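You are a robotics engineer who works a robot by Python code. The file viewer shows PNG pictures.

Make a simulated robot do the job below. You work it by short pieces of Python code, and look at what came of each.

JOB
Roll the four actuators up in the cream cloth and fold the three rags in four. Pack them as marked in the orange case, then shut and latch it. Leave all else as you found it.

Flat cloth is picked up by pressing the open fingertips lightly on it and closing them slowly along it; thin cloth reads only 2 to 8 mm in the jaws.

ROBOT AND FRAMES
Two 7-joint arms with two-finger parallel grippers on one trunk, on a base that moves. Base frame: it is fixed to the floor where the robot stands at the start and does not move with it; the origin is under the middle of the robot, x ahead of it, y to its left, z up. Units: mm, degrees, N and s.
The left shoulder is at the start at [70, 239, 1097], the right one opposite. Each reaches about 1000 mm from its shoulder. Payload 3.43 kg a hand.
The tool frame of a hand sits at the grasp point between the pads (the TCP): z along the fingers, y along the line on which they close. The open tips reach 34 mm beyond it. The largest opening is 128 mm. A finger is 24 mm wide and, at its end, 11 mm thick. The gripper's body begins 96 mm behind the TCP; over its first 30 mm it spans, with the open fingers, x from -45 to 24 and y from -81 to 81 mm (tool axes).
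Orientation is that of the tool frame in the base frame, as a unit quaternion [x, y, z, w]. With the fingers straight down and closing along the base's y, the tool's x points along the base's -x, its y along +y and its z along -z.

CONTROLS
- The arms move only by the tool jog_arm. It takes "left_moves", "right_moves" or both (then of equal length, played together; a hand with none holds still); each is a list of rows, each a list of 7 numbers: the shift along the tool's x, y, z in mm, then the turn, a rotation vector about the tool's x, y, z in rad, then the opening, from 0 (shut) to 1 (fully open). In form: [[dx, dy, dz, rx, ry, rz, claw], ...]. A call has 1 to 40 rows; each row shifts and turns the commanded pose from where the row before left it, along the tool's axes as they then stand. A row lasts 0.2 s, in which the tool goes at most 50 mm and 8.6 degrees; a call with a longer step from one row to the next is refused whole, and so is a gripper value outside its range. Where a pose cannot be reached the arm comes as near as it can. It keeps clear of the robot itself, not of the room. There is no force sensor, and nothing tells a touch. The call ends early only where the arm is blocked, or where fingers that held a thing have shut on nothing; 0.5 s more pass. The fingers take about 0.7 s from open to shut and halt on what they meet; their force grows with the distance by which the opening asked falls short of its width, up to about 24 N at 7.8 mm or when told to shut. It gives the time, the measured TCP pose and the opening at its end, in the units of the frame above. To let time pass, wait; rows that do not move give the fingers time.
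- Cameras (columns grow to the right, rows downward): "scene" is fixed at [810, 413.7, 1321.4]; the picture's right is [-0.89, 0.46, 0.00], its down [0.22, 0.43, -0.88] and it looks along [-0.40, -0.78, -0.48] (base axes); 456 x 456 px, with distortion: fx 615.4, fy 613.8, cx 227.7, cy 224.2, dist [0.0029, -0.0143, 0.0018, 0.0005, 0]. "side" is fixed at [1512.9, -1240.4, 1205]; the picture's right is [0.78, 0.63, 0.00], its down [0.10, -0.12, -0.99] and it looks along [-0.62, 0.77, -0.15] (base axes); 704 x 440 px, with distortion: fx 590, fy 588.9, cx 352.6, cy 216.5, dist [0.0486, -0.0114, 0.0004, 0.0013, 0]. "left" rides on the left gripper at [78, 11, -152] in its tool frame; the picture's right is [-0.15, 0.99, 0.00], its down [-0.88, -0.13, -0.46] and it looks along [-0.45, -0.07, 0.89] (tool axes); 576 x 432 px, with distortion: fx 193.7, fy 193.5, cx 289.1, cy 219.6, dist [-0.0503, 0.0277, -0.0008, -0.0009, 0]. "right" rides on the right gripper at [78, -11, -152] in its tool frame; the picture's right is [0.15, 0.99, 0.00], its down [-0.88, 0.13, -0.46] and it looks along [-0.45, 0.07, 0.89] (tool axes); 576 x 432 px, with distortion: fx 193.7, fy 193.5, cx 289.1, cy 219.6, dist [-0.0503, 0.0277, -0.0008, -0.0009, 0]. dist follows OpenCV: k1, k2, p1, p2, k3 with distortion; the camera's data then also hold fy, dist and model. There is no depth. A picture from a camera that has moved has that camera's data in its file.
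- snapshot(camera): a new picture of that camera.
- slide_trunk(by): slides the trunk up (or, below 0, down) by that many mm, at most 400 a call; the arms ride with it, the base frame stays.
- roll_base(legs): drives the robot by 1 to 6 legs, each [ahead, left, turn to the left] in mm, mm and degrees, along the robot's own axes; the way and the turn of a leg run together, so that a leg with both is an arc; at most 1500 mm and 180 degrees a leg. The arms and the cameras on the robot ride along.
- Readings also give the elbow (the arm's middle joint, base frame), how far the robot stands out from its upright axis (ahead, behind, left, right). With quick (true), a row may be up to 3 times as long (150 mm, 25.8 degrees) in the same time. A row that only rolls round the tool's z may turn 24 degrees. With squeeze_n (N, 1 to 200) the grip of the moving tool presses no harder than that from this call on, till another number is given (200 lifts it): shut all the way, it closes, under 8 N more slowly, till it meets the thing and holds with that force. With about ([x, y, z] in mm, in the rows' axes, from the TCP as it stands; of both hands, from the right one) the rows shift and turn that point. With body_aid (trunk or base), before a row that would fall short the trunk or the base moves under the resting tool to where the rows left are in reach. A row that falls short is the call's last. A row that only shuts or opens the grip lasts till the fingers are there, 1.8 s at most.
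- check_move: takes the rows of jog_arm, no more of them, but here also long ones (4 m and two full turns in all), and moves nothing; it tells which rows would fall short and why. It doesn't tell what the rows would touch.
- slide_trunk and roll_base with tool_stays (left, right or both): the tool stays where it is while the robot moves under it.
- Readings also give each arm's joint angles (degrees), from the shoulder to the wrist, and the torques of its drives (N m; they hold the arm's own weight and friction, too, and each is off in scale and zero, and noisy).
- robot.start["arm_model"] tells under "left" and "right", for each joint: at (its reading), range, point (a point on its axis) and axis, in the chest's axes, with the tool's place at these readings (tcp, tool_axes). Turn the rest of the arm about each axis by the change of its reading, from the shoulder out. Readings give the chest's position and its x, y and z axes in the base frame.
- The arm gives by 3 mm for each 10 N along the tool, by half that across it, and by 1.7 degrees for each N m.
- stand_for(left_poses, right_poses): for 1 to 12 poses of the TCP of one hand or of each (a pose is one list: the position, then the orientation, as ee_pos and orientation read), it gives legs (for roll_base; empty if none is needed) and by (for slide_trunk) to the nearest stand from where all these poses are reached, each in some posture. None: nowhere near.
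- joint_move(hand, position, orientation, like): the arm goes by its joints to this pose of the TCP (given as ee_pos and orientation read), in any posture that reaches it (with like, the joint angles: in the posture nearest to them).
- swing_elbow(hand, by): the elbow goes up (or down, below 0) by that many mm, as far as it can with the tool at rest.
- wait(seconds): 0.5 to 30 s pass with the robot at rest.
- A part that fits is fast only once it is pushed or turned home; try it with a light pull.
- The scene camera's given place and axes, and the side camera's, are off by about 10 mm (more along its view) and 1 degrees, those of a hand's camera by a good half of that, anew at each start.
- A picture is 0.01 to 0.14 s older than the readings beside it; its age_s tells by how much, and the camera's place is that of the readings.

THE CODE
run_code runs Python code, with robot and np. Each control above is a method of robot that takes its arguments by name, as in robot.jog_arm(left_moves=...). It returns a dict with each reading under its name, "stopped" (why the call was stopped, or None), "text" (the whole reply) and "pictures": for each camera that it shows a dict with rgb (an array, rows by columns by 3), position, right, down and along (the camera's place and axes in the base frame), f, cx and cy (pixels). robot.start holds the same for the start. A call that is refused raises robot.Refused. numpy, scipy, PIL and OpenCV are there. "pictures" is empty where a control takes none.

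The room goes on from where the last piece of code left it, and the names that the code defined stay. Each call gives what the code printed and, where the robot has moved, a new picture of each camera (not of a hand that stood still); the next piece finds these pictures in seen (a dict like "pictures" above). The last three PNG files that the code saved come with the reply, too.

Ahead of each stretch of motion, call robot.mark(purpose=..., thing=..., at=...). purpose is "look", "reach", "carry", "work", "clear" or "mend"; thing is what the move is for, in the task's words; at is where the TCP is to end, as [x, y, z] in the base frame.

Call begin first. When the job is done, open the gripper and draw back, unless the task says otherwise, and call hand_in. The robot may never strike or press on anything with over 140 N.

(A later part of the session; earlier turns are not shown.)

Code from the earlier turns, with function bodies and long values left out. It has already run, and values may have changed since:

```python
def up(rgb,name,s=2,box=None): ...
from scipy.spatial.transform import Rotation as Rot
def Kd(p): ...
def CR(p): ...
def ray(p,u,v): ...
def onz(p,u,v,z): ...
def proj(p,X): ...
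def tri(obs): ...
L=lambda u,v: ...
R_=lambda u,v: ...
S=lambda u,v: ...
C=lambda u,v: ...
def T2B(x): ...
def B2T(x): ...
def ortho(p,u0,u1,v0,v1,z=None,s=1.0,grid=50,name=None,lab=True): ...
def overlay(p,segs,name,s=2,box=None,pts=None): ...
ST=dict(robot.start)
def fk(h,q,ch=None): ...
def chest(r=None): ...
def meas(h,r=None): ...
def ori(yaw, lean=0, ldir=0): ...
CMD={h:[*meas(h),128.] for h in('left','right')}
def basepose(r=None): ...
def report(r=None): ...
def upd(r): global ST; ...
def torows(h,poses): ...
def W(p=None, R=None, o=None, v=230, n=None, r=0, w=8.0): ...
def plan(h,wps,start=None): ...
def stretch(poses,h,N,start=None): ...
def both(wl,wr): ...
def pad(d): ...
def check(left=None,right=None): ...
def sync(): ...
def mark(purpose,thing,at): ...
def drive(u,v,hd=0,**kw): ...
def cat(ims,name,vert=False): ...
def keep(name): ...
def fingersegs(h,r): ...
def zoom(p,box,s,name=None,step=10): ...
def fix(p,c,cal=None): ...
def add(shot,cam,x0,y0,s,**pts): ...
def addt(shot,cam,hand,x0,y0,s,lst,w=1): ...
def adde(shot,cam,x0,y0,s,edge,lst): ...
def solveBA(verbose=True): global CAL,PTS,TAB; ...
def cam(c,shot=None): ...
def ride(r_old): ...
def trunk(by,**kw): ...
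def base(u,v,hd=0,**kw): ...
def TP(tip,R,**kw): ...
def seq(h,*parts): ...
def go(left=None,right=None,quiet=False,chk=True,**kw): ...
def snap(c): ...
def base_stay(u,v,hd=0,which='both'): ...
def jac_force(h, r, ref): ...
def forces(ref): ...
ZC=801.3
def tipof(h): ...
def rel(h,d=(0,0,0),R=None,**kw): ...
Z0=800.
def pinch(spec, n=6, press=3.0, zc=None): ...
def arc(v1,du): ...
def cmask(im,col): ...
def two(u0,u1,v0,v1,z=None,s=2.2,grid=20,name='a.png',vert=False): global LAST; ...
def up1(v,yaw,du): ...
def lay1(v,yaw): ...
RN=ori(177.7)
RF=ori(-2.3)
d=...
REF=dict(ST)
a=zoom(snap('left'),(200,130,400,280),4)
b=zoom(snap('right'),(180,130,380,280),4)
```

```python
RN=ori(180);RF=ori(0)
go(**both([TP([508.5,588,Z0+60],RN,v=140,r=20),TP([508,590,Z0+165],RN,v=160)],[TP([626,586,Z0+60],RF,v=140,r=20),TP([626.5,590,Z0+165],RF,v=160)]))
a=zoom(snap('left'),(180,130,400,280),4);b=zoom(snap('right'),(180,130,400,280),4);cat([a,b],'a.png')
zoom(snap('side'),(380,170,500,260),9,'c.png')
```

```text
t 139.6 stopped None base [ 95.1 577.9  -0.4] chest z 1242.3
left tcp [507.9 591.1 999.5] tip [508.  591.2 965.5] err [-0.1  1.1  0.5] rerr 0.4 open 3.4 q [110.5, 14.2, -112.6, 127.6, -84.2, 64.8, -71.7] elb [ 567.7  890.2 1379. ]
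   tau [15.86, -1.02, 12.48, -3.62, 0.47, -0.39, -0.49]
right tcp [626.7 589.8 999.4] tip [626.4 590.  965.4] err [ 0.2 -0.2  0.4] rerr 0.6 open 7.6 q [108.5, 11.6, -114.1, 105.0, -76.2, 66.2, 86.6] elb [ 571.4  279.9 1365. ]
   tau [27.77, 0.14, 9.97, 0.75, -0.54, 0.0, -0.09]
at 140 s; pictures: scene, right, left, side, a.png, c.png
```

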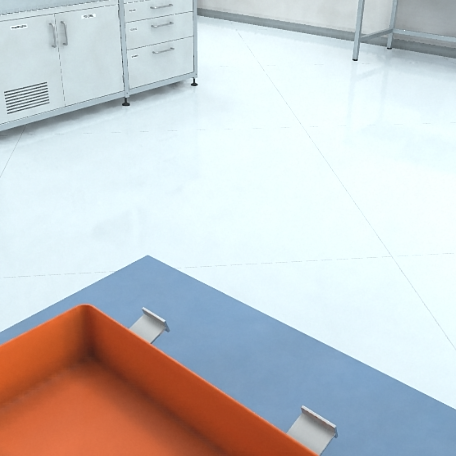

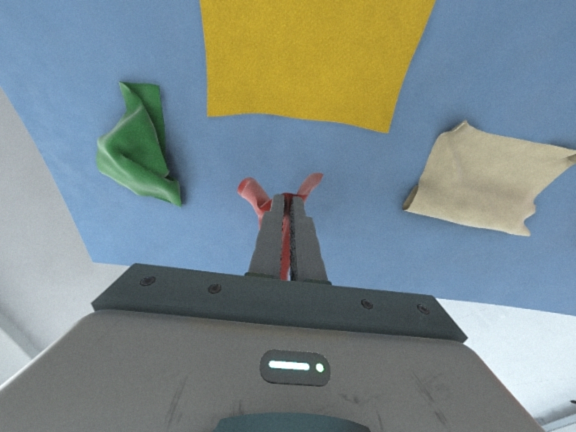

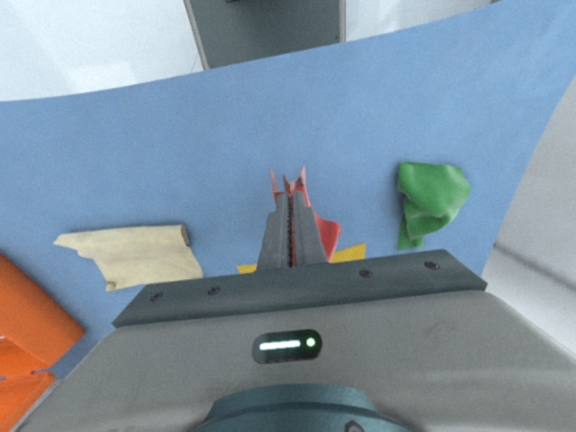

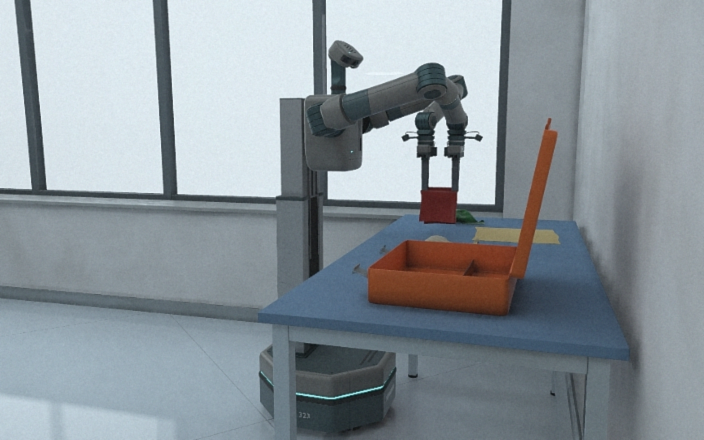

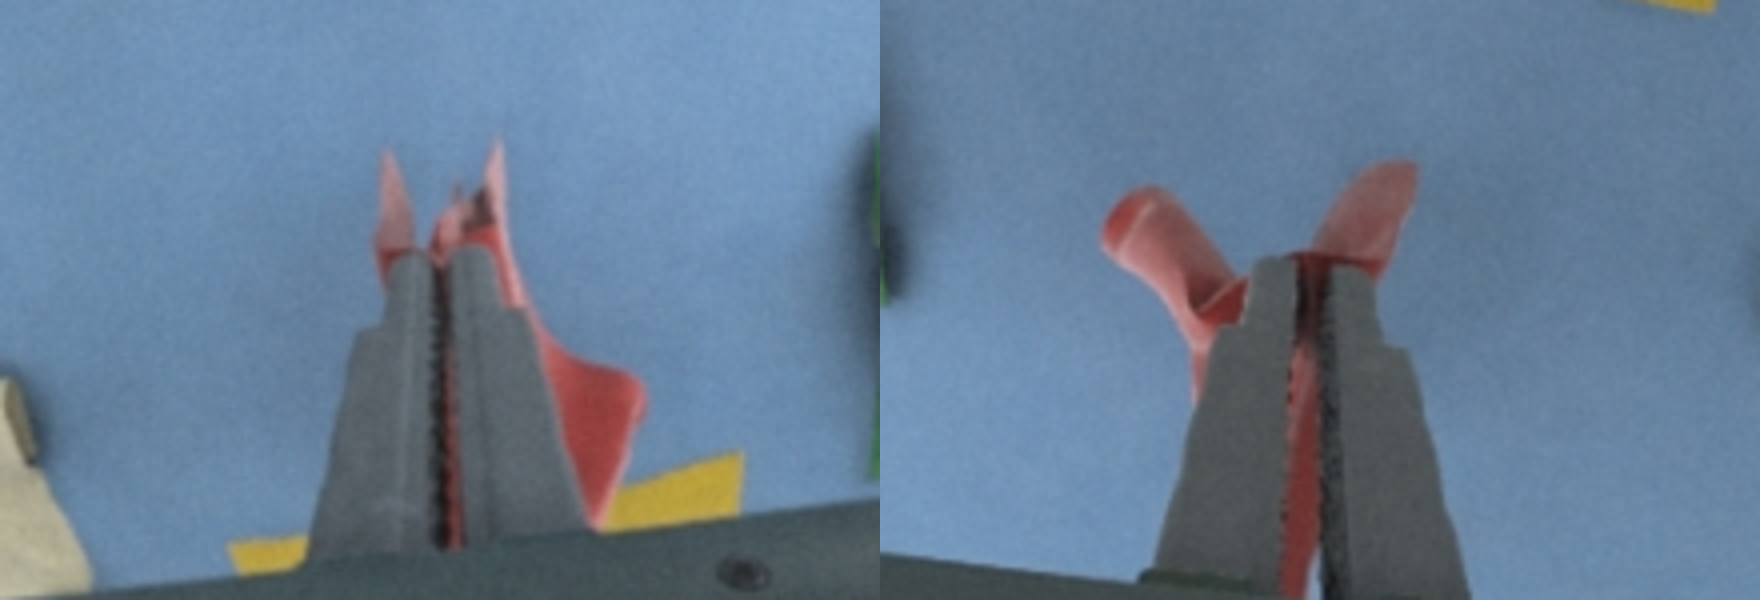

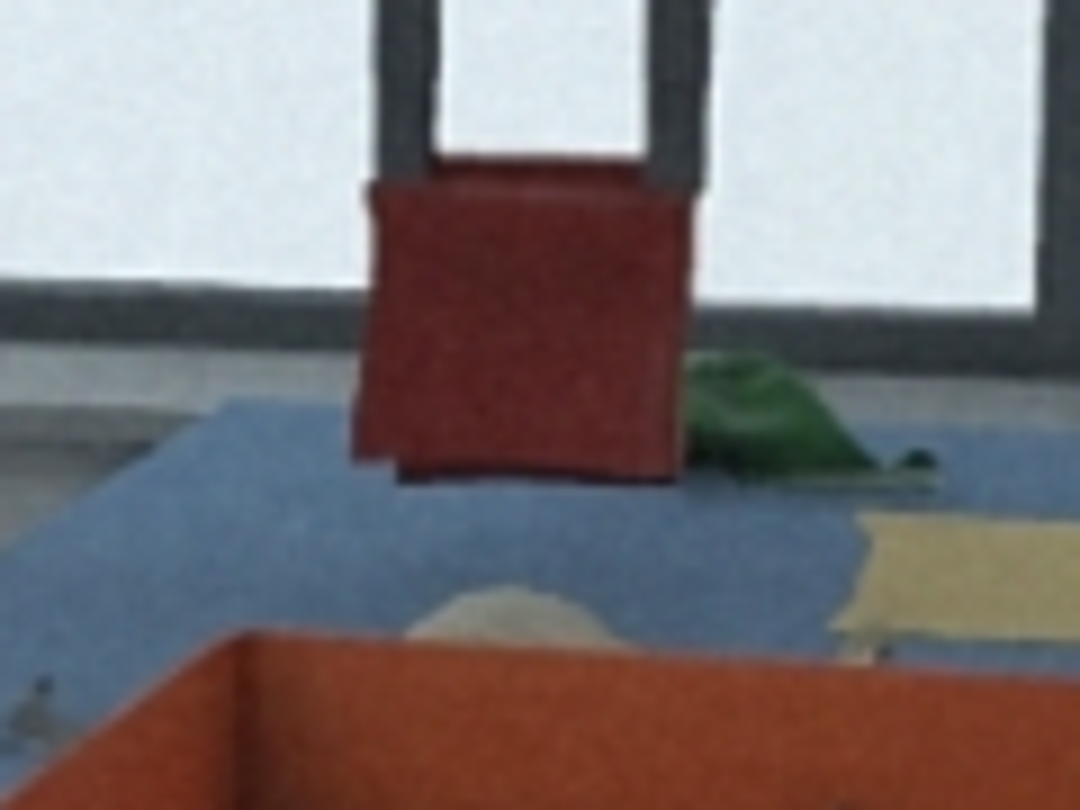

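```python
def lay2(u,yaw,v0,sg=-1,z1=17,lean=30,L=190):
    ld=90*sg
    return [TP([u,v0+sg*15,Z0+146],ori(yaw,2,ld),v=110,r=12),TP([u,v0+sg*90,Z0+108],ori(yaw,lean*.45,ld),v=130,r=30),TP([u,v0+sg*L,Z0+z1],ori(yaw,lean,ld),v=130)]
go(**both(lay2(508,180,590),lay2(626.5,0,590)))
a=zoom(snap('left'),(180,100,480,280),3);b=zoom(snap('right'),(100,100,400,280),3);cat([a,b],'a.png')
```

```text
Traceback (most recent call last):
  File "code51", line 5, in <module>
    go(**both(lay2(508,180,590),lay2(626.5,0,590)))
    ~~^^^^^^^^^^^^^^^^^^^^^^^^^^^^^^^^^^^^^^^^^^^^^
  File "code18", line 7, in go
    if 'every row is in reach' not in t or 'short' in t: raise RuntimeError('not moved: '+t)
                                                         ^^^^^^^^^^^^^^^^^^^^^^^^^^^^^^^^^^^
RuntimeError: not moved: left hand would fall short: row 11, 12 (row 11: the arm would meet the robot's body; short by 8.0 mm and 1.0 degrees; no clear posture reaches the last pose from here; it does with the base 71.0 mm ahead and -71.0 to the left and the trunk moved by -150.0; it does with the tool turned by [-14.0, -6.0, 0.0] degrees about the base axes; with body_aid the robot looks for a place from which the rows are in reach)
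at 142 s; pictures: scene, side
```

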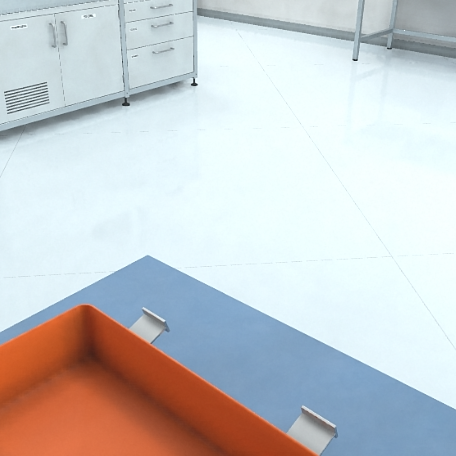

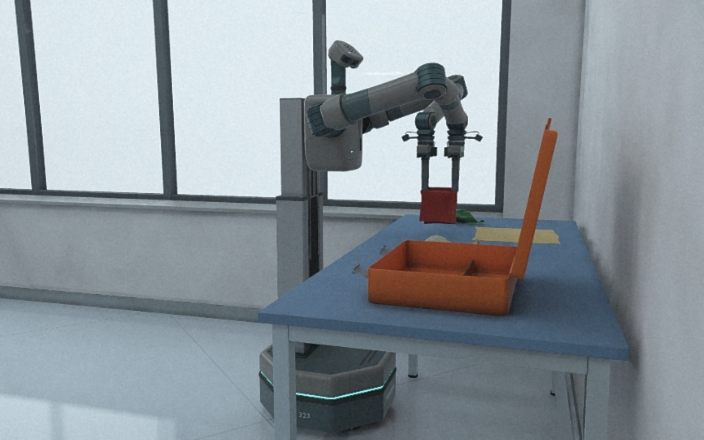

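```python
def ori2(yaw,lu=0,lv=0):
    # wrist leans lu deg toward +u and lv deg toward +v
    return Rot.from_rotvec([-np.radians(lv),0,0])*Rot.from_rotvec([0,np.radians(lu),0])*ori(yaw)
def lay2(u,yaw,v0,sg=-1,z1=17,lean=30,L=190,lu=0,zb=None):
    zb=Z0 if zb is None else zb
    return [TP([u,v0+sg*15,zb+146],ori2(yaw,lu*.2,sg*2),v=110,r=12),TP([u,v0+sg*90,zb+108],ori2(yaw,lu*.6,sg*lean*.45),v=130,r=30),TP([u,v0+sg*L,zb+z1],ori2(yaw,lu,sg*lean),v=130)]
for lean,lu in((30,4),(30,7),(22,0),(22,4)):
    print(lean,lu); check(**both(lay2(508,180,590,lean=lean,lu=-lu),lay2(626.5,0,590,lean=lean,lu=lu)))
```

```text
30 4
12 rows: left hand would fall short: row 11, 12 (row 11: the arm would meet the robot's body; short by 9.0 mm and 1.0 degrees; no clear posture reaches the last pose from here; it does with the base 0.0 mm ahead and -100.0 to the left and the trunk moved by -150.0; it does with the tool turned by [-14.0, -5.0, -1.0] degrees about the base axes; with body_aid the robot looks for a place from which the rows are in reach)
30 7
12 rows: left hand would fall short: row 11, 12 (row 11: the arm would meet the robot's body; short by 11.0 mm and 1.0 degrees; no clear posture reaches the last pose from here; it does with the base 0.0 mm ahead and -100.0 to the left and the trunk moved by -150.0; it does with the tool turned by [-14.0, -5.0, -2.0] degrees about the base axes; with body_aid the robot looks for a place from which the rows are in reach)
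22 0
11 rows: every row is in reach
22 4
11 rows: every row is in reach
at 145 s; pictures: scene, side
```

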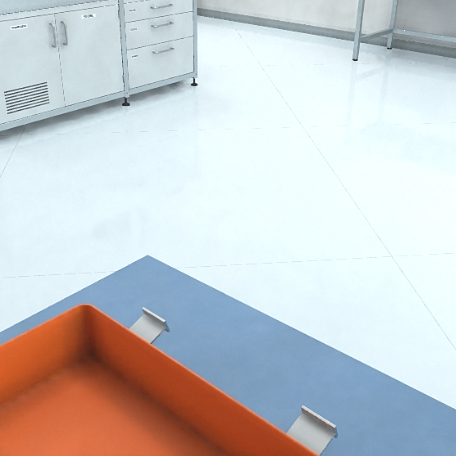

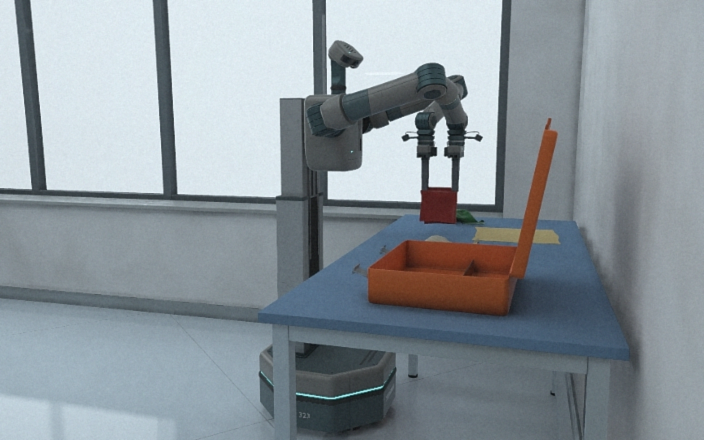

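```python
go(**both(lay2(508,180,590,lean=22,z1=15,L=185),lay2(626.5,0,590,lean=22,z1=15,L=185)))
go(left=seq('left',[W(o=24,n=1)],[W(n=1)]),right=seq('right',[W(o=26,n=1)],[W(n=1)]),quiet=True)
mark('clear','red rag',[640,450,Z0+150])
go(**both([TP([508,396,Z0+45],ori2(180,0,-17),v=120,r=15),TP([500,470,Z0+120],ori(180))],[TP([626.5,396,Z0+45],ori2(0,0,-17),v=120,r=15),TP([650,450,Z0+120],ori(0))]))
two(440,700,340,620,s=3)
```

```text
t 150.0 stopped None base [ 95.1 577.9  -0.4] chest z 1243.9
left tcp [507.  392.4 846.8] tip [507.3 405.  815.2] err [-1.   0.1  0.3] rerr 0.5 open 3.4 q [83.1, -22.8, -112.0, 78.8, -88.4, 91.1, -77.2] elb [ 544.2  620.5 1186. ]
   tau [14.63, -5.15, 14.0, -2.93, 0.55, -0.14, -0.47]
right tcp [625.8 391.3 846.6] tip [625.7 404.2 815.1] err [-0.7 -0.9  0.1] rerr 0.4 open 7.6 q [92.0, 45.9, -122.5, 111.1, -87.9, 40.8, 59.0] elb [ 480.4   48.1 1238. ]
   tau [22.29, -1.25, 9.51, 3.44, -0.43, -0.48, -0.07]
t 153.3 stopped None base [ 95.1 577.8  -0.5] chest z 1243.5
left tcp [499.8 470.5 954.4] tip [499.7 470.5 920.4] err [-0.2  0.5  0.4] rerr 0.3 open 24.3 q [91.6, 1.0, -99.9, 113.7, -92.6, 80.4, -67.0] elb [ 595.3  789.9 1251. ]
   tau [16.93, -1.33, 15.14, -3.43, 0.03, -0.27, -0.51]
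right tcp [649.5 449.9 954. ] tip [649.4 450.1 920. ] err [-0.5 -0.1  0. ] rerr 0.5 open 25.5 q [106.7, 27.5, -121.4, 110.2, -83.1, 63.0, 76.8] elb [ 543.6  163.7 1341. ]
   tau [25.9, -2.03, 9.72, 2.65, -0.19, -0.16, -0.1]
at 153 s; pictures: scene, right, left, side, a.png
```

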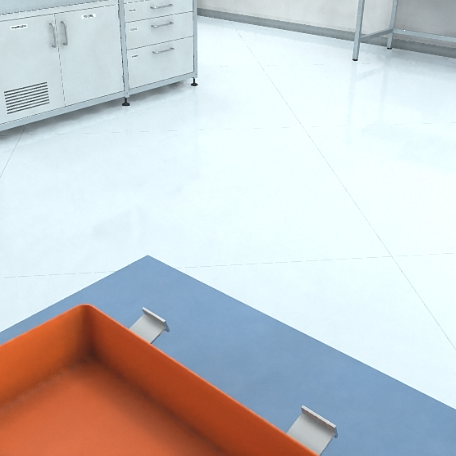

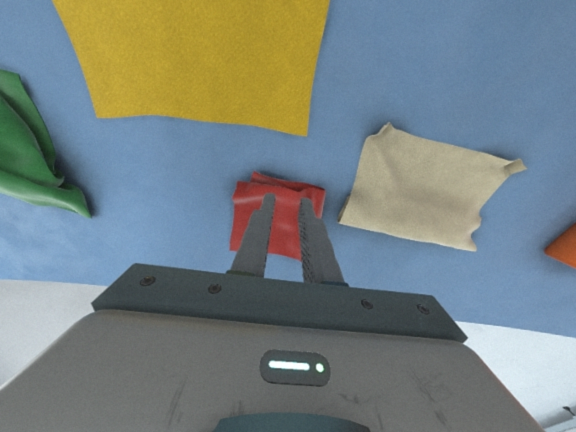

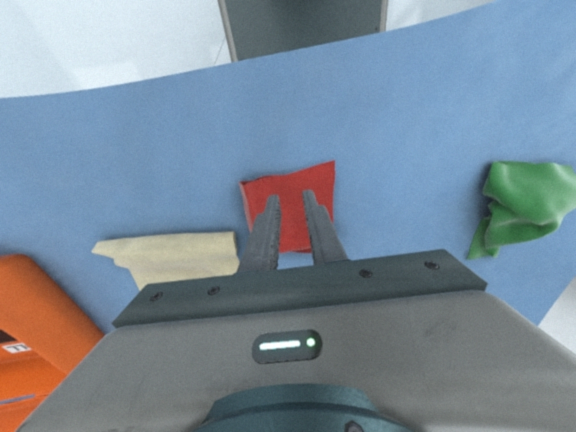

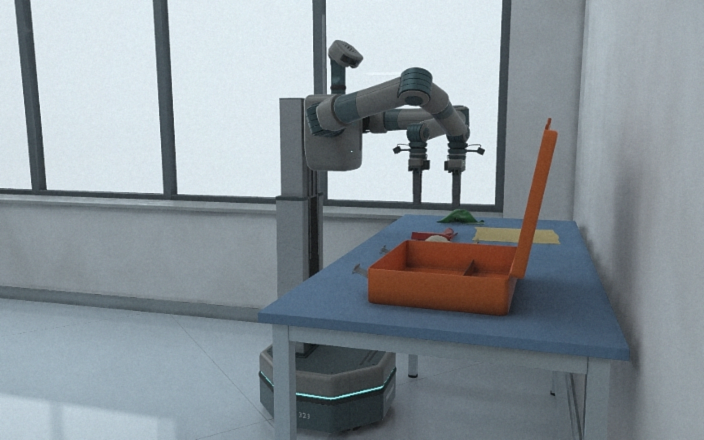

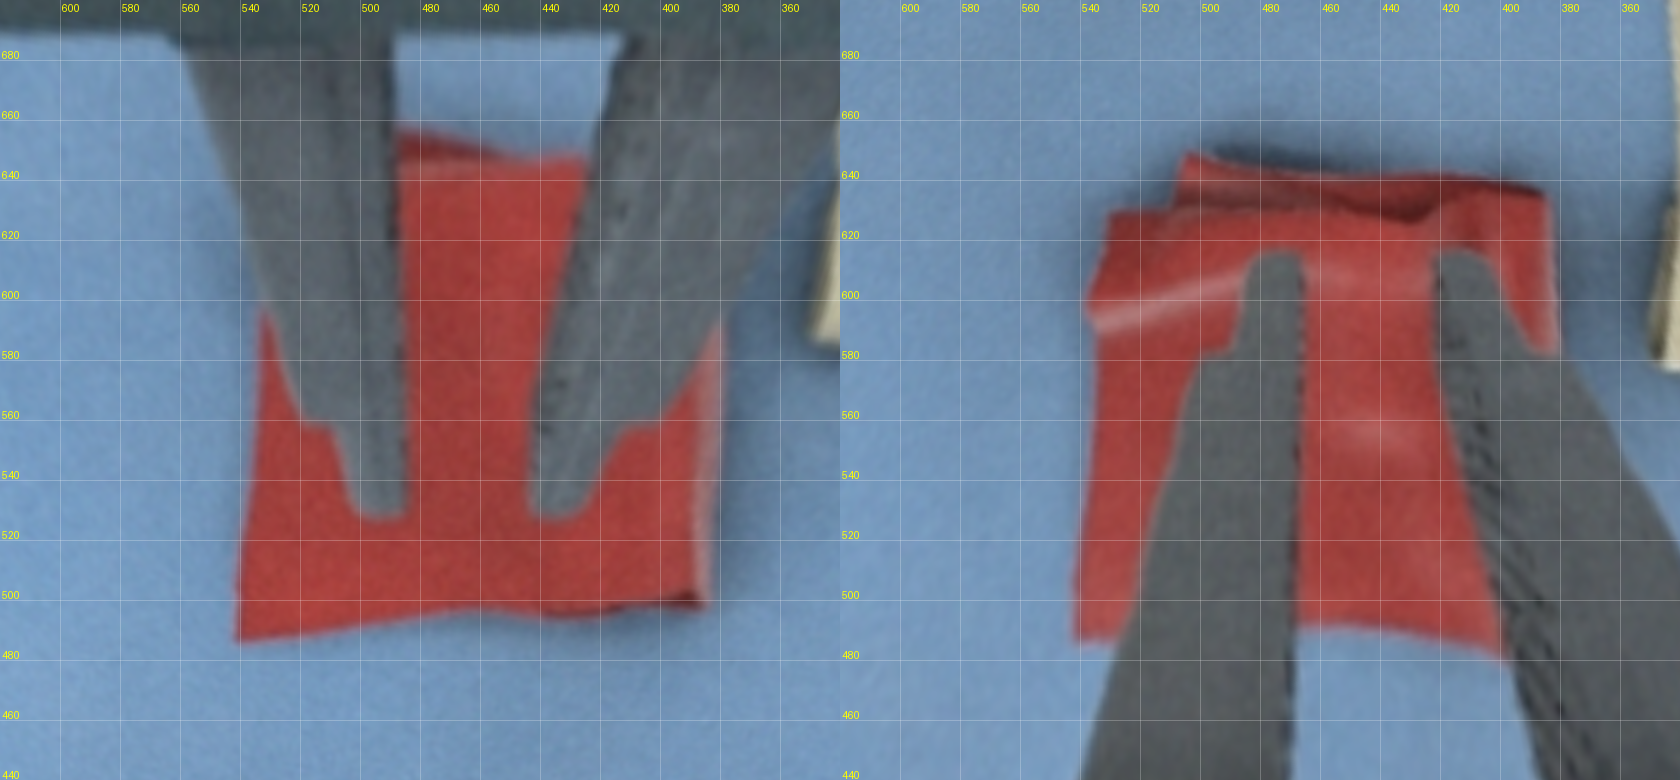

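```python
keep('red4')
mark('reach','yellow rag',[847,720,Z0+34])
base(175,530,0)
RL=ori(-86.8);RR=ori(93.2)
d=both([TP([600,620,Z0+115],ori(-150),o=32,r=70),TP([846,719,Z0+45],RL)],[TP([800,420,Z0+100],ori(30),o=32,r=40),TP([863,448,Z0+45],RR)])
go(**d)
two(670,1040,400,770)
```

```text
t 159.2 stopped None base [174.5 527.    0.1] chest z 1243.0
left tcp [847.1 718.5 878.8] tip [846.9 718.6 844.8] err [ 1.1 -0.5 -0.2] rerr 0.4 open 32.3 q [85.1, 31.0, -101.6, 84.8, -93.1, 75.7, -32.6] elb [ 626.3  963.3 1204. ]
   tau [20.67, -1.48, 15.48, -3.35, 0.06, -0.28, -0.38]
right tcp [863.4 447.  879.3] tip [863.3 447.3 845.3] err [ 0.4 -1.   0.3] rerr 0.5 open 32.7 q [92.0, 16.9, -114.4, 76.9, -82.2, 66.7, -34.8] elb [ 665.5  196.3 1245. ]
   tau [30.4, -0.72, 9.74, 2.38, -0.07, 0.03, -0.09]
at 159 s; pictures: scene, right, left, side, a.png
```

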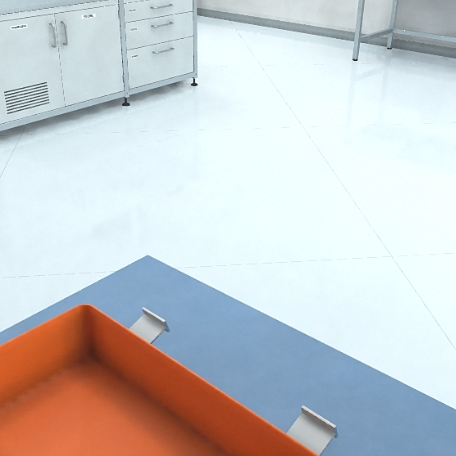

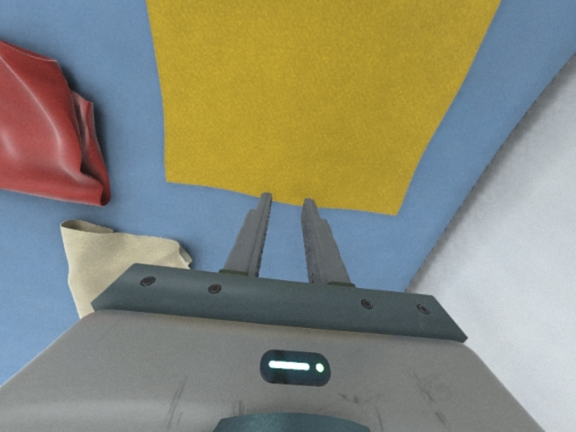

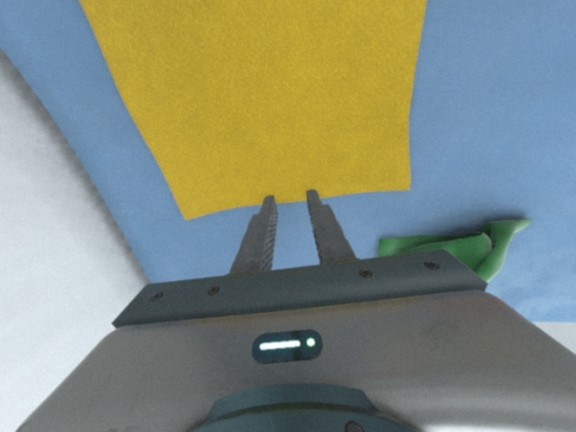

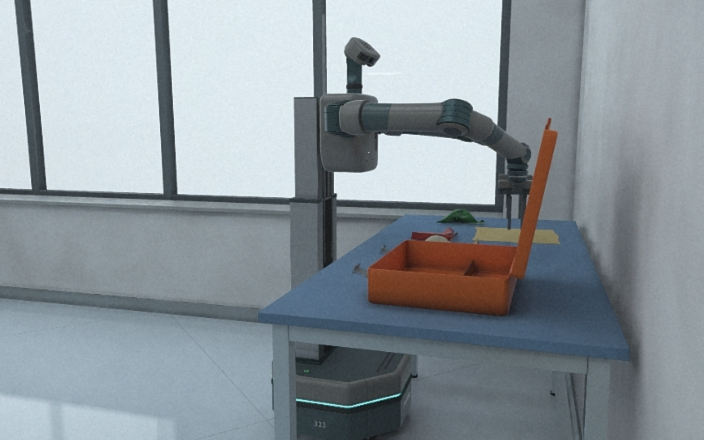

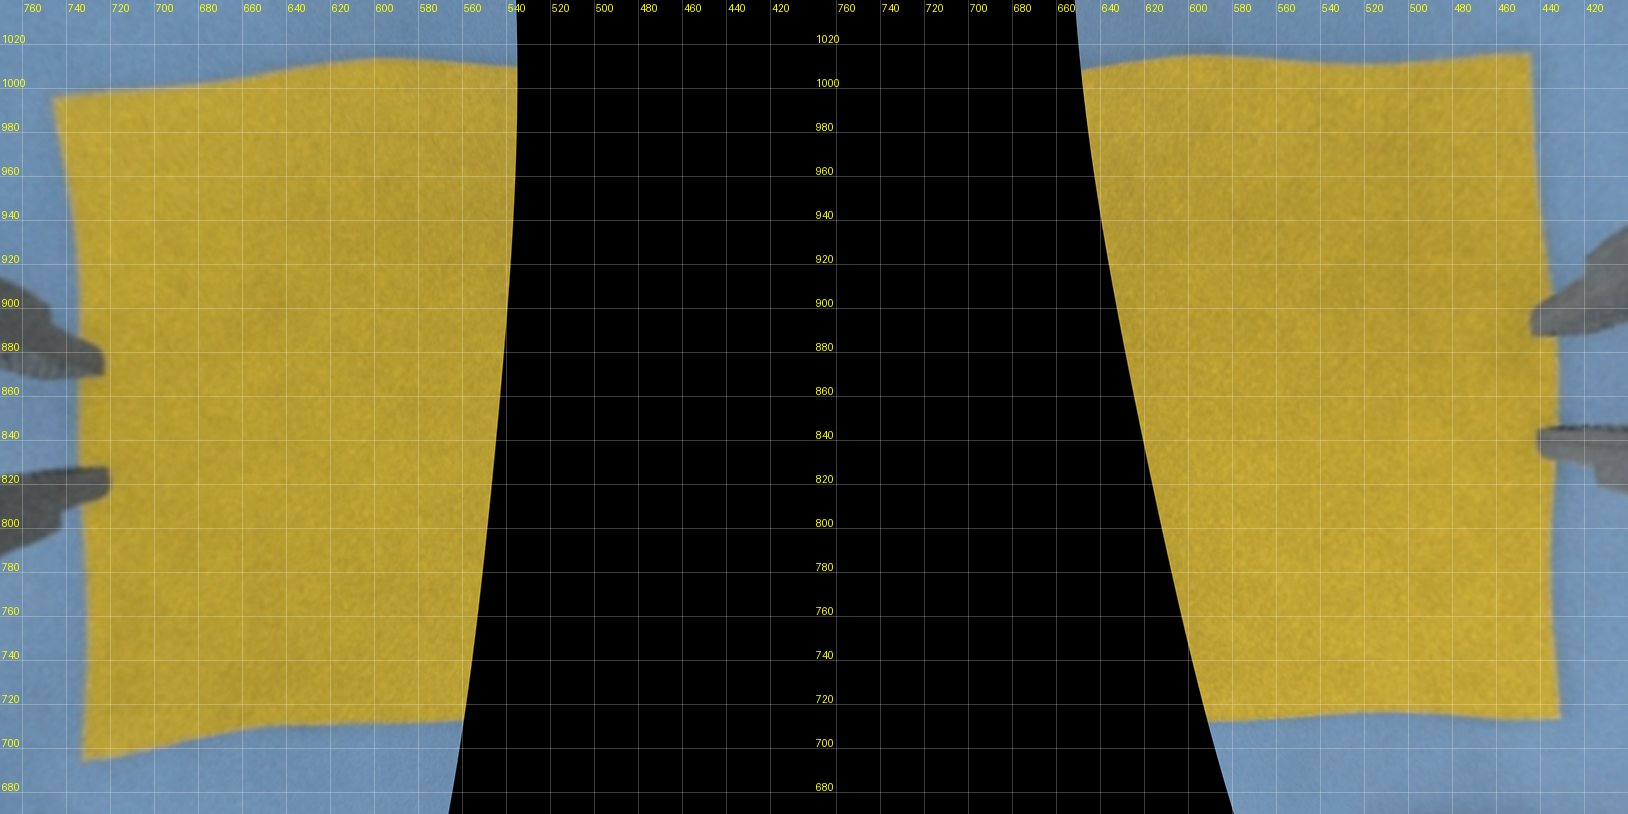

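```python
go(**both([TP([849,721,Z0+6],RL,v=120)],[TP([866.5,446,Z0+6],RR,v=120)]),quiet=True); REF=dict(ST)
mark('work','yellow rag',[700,720,Z0+40])
pinch({'left':(0,0),'right':(0,0)}); forces(REF)
assert ST['left_opening']>1 and ST['right_opening']>1
def up1(v,yaw,du): return [TP([860+du,v,Z0+40],ori(yaw*.5+np.sign(yaw)*45),v=150,r=20),TP([875+du*.5,v,Z0+110],ori(np.sign(yaw)*90,4,180),v=170,r=30),TP([895,v,Z0+156],ori(np.sign(yaw)*90,10,180),v=150)]
go(**both(up1(721.5,-86.8,-8),up1(445,93.2,8)))
assert ST['left_opening']>1 and ST['right_opening']>1
def lay1(v,yaw): return [TP([828,v,Z0+112],ori(yaw,22,180),v=130,r=30),TP([728,v,Z0+17],ori(yaw,42,180),v=130)]
d=both(lay1(721.5,-90),lay1(445,90)); check(**d)
```

```text
NOTE ['stopped in row 8 (left hand): the held thing left the tool; the commanded pose is now the measured one']
STOPPED
t 163.6 stopped stopped in row 8 (left hand): the held thing left the tool; the commanded pose is now the measured one base [174.5 527.    0.2] chest z 1242.8
left tcp [851.  717.9 835.9] tip [851.  717.7 801.9] err [ 2.  -3.1  3. ] rerr 0.4 open 5.3 q [81.4, 29.7, -102.1, 81.3, -95.2, 72.5, -34.1] elb [ 627.3  955.3 1178. ]
   tau [20.28, 0.4, 13.71, -3.18, -0.29, -0.19, -0.43]
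right tcp [867.6 447.  836.2] tip [867.5 447.4 802.2] err [1.1 1.  3.8] rerr 0.6 open 1.9 q [87.9, 15.5, -114.9, 72.8, -83.8, 64.6, -36.8] elb [ 667.2  205.4 1214. ]
   tau [29.37, -0.37, 8.49, 2.48, -0.2, 0.11, -0.1]
Traceback (most recent call last):
  File "code55", line 4, in <module>
    pinch({'left':(0,0),'right':(0,0)}); forces(REF)
    ~~~~~^^^^^^^^^^^^^^^^^^^^^^^^^^^^^^
  File "code39", line 16, in pinch
    go(**d)
    ~~^^^^^
  File "code18", line 17, in go
    raise RuntimeError('stopped')
RuntimeError: stopped
at 164 s; pictures: scene, right, left, side
```

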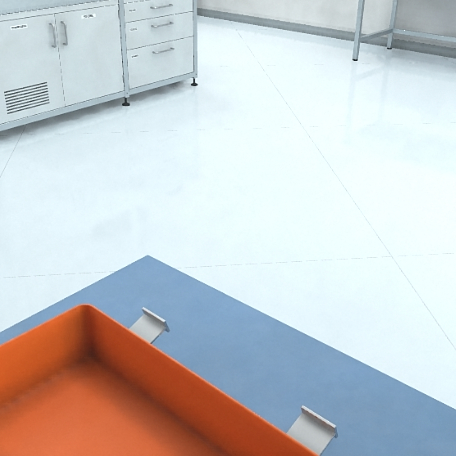

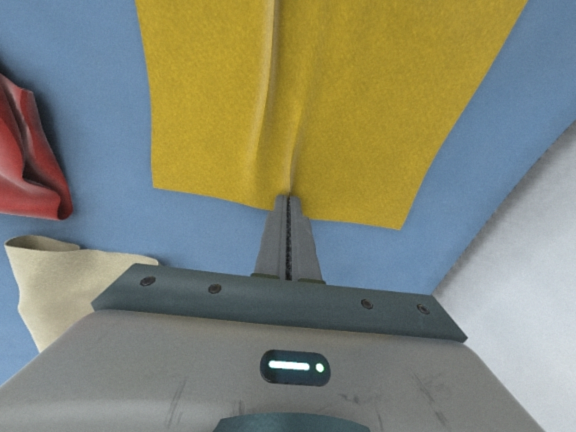

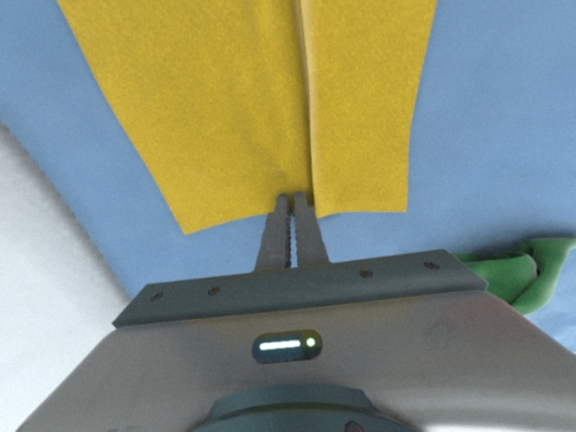

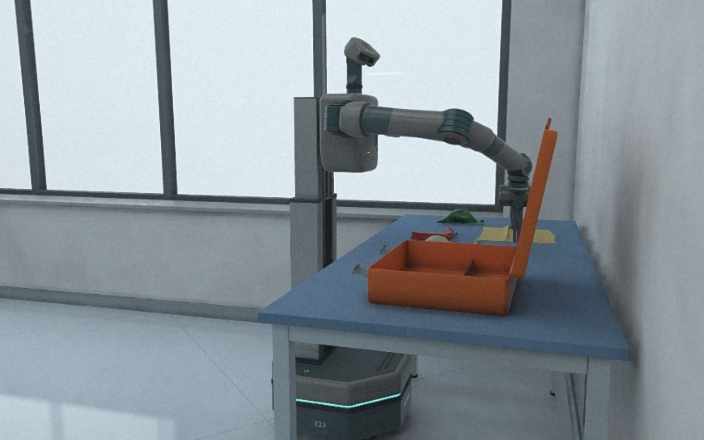

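```python
for h in('left','right'):
    M=meas(h)[1].as_matrix(); print(h,'y axis',M[:,1].round(4).tolist(),'z axis',M[:,2].round(4).tolist())
two(670,1040,400,770)
```

```text
left y axis [-0.9987, -0.0502, 0.0023] z axis [-0.0021, -0.0039, -1.0]
right y axis [0.9984, 0.0564, -0.0019] z axis [-0.0025, 0.0105, -0.9999]
at 164 s; pictures: a.png
```

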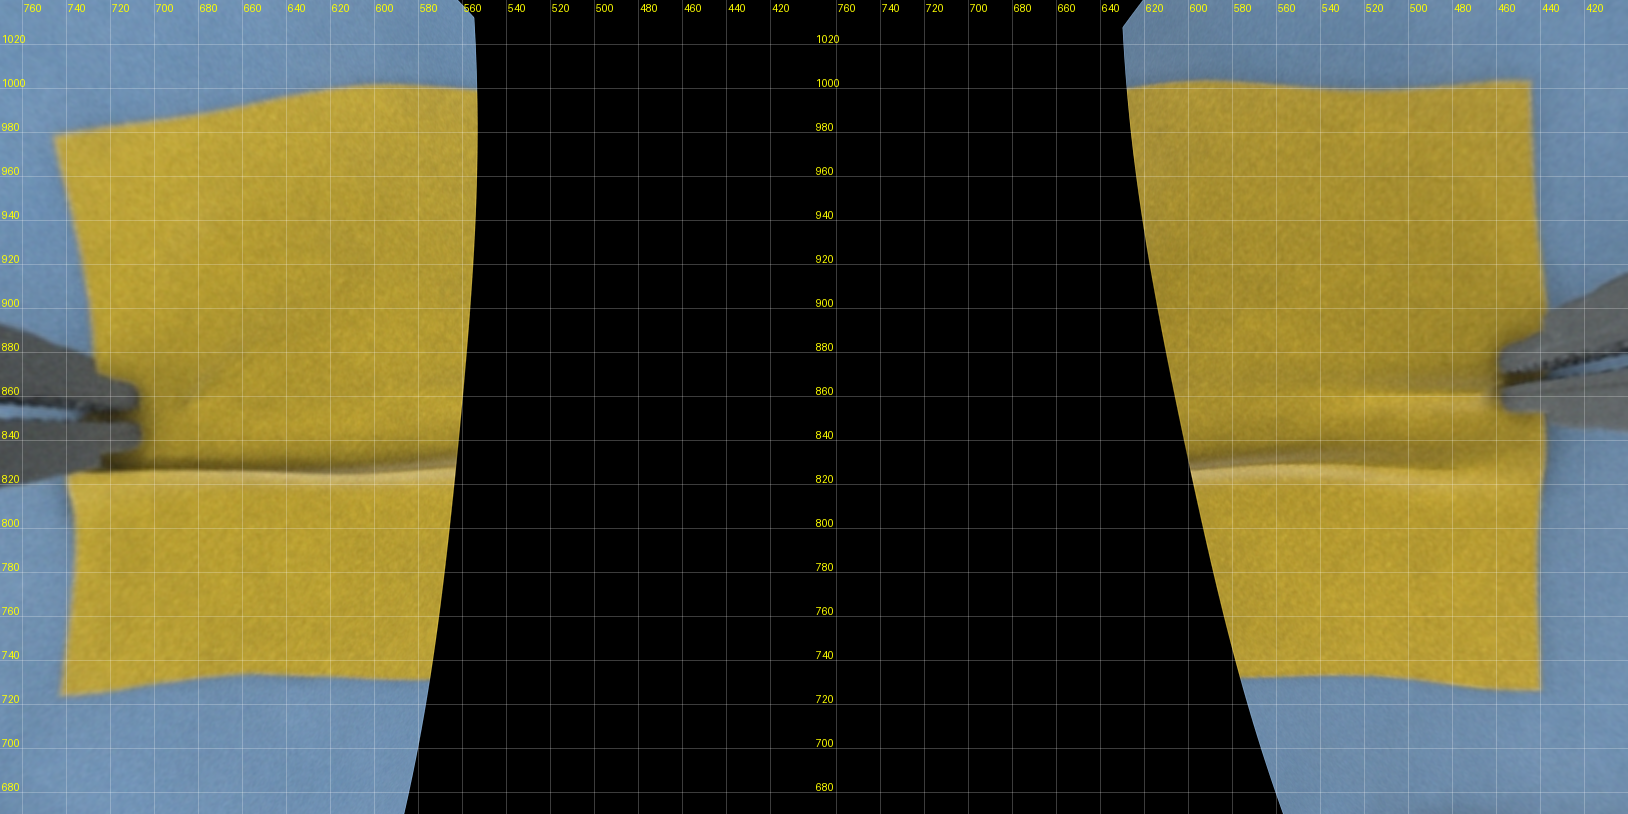

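```python
mark('mend','yellow rag',[840,720,Z0+34])
CMD['left'][2]=5.3; CMD['right'][2]=0
RL=ori(-88)
go(left=seq('left',[TP([851,718,Z0+32],RL,v=150,r=15),TP([760,722,Z0+32],RL,r=15),TP([742,724,Z0+5],RL,v=120)],[TP([742,724,Z0+.3],RL,n=1)],[W(n=1)],[TP([700,720,Z0+.3],RL,v=70)],[TP([702,720,Z0+15],RL,n=1)],[TP([730,720,Z0+40],RL,r=15),TP([835,720,Z0+40],RL,o=36)]))
two(660,1040,400,770)
```

```text
t 168.2 stopped None base [174.5 527.    0.2] chest z 1240.8
left tcp [835.3 721.1 873.6] tip [835.  721.  839.6] err [ 0.3  1.1 -0.4] rerr 0.4 open 36.1 q [84.8, 32.2, -101.7, 87.4, -93.7, 75.4, -32.1] elb [ 622.1  971.5 1200. ]
   tau [19.72, -0.52, 15.09, -2.72, -0.02, -0.4, -0.34]
right tcp [868.  446.9 836.2] tip [867.9 447.3 802.2] err [ 0.4 -0.1  0. ] rerr 0.1 open 5.7 q [88.1, 15.5, -114.8, 72.8, -83.6, 64.7, -36.9] elb [ 667.3  205.3 1213. ]
   tau [29.11, -0.44, 8.41, 2.69, -0.21, -0.13, -0.06]
at 168 s; pictures: scene, right, left, side, a.png
```

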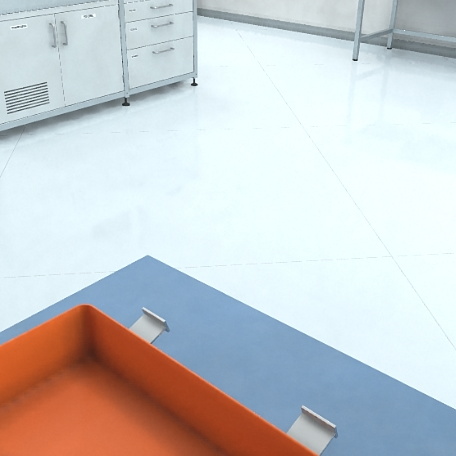

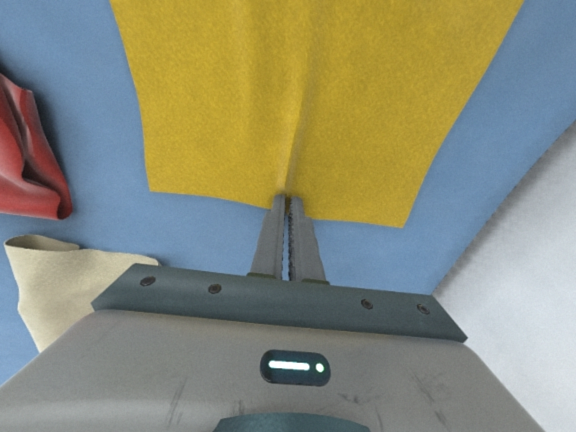

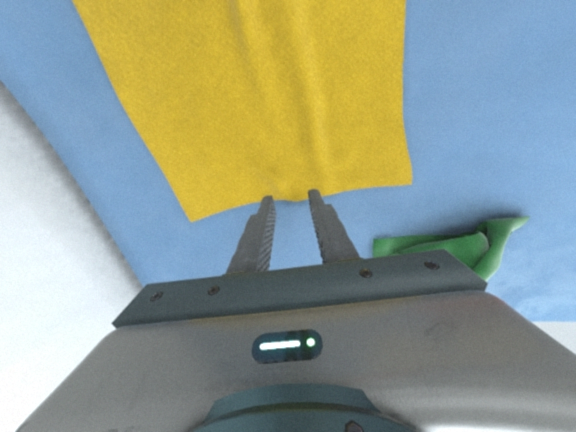

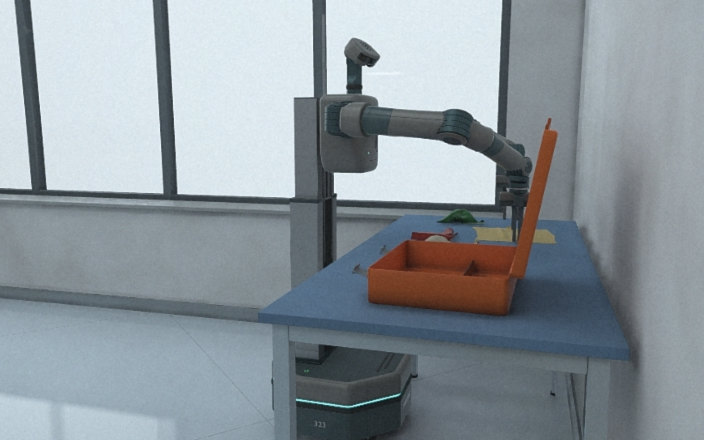

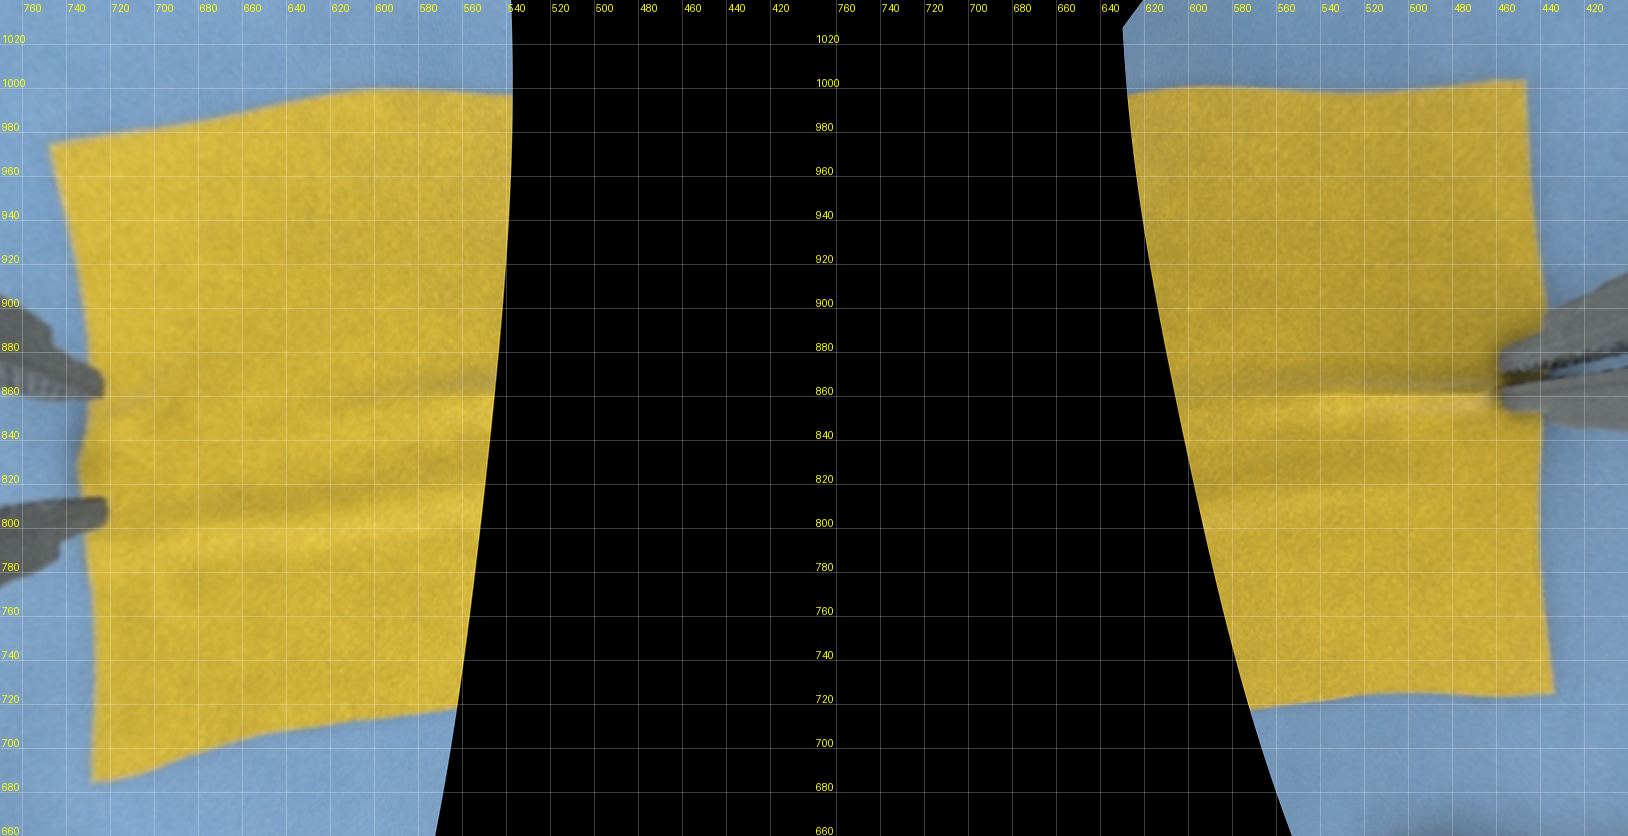

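```python
RL=ori(-86.5)
go(left=seq('left',[TP([833,718.5,Z0+8],RL,v=120)]),quiet=True); REF=dict(ST)
mark('work','yellow rag',[700,720,Z0+40])
def press(hs,press=4.0,zc=None):
    zc=ZC if zc is None else zc; d={}
    for h in hs:
        t=tipof(h); e=meas(h)[0][2]-CMD[h][0][2]; z=zc[h] if isinstance(zc,dict) else zc
        d[h]=plan(h,[TP([t[0],t[1],z-press-e],CMD[h][1],n=2)])
    go(**d,quiet=True)
def shut(hs,f=7):
    return go(**{h:[(CMD[h][0],CMD[h][1],0.)] for h in hs},squeeze_n=f,chk=False)
press(['left'],zc=801.8); forces(REF)
shut(['left','right'])
a=zoom(snap('left'),(180,100,400,280),4);b=zoom(snap('right'),(180,100,400,280),4);cat([a,b],'a.png')
```

```text
F {'left': [-0.5, 0.5, 6.7], 'right': [0.8, -0.1, -0.9]}
t 172.5 stopped None base [174.5 527.    0.1] chest z 1240.9
left tcp [834.  719.  835.5] tip [834.1 718.9 801.5] err [1.  0.5 3.2] rerr 0.4 open 2.7 q [81.5, 31.4, -102.4, 85.7, -96.6, 72.3, -30.4] elb [ 622.   966.1 1178. ]
   tau [16.03, -0.69, 10.78, -3.33, -0.21, -0.49, -0.47]
right tcp [867.6 446.7 836.3] tip [867.5 447.1 802.3] err [-0.  -0.3  0.1] rerr 0.1 open 1.9 q [88.0, 15.5, -114.8, 72.6, -83.6, 64.7, -37.0] elb [ 667.3  205.3 1213. ]
   tau [29.34, -0.7, 8.39, 3.07, -0.15, 0.09, -0.05]
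at 173 s; pictures: scene, right, left, side, a.png
```

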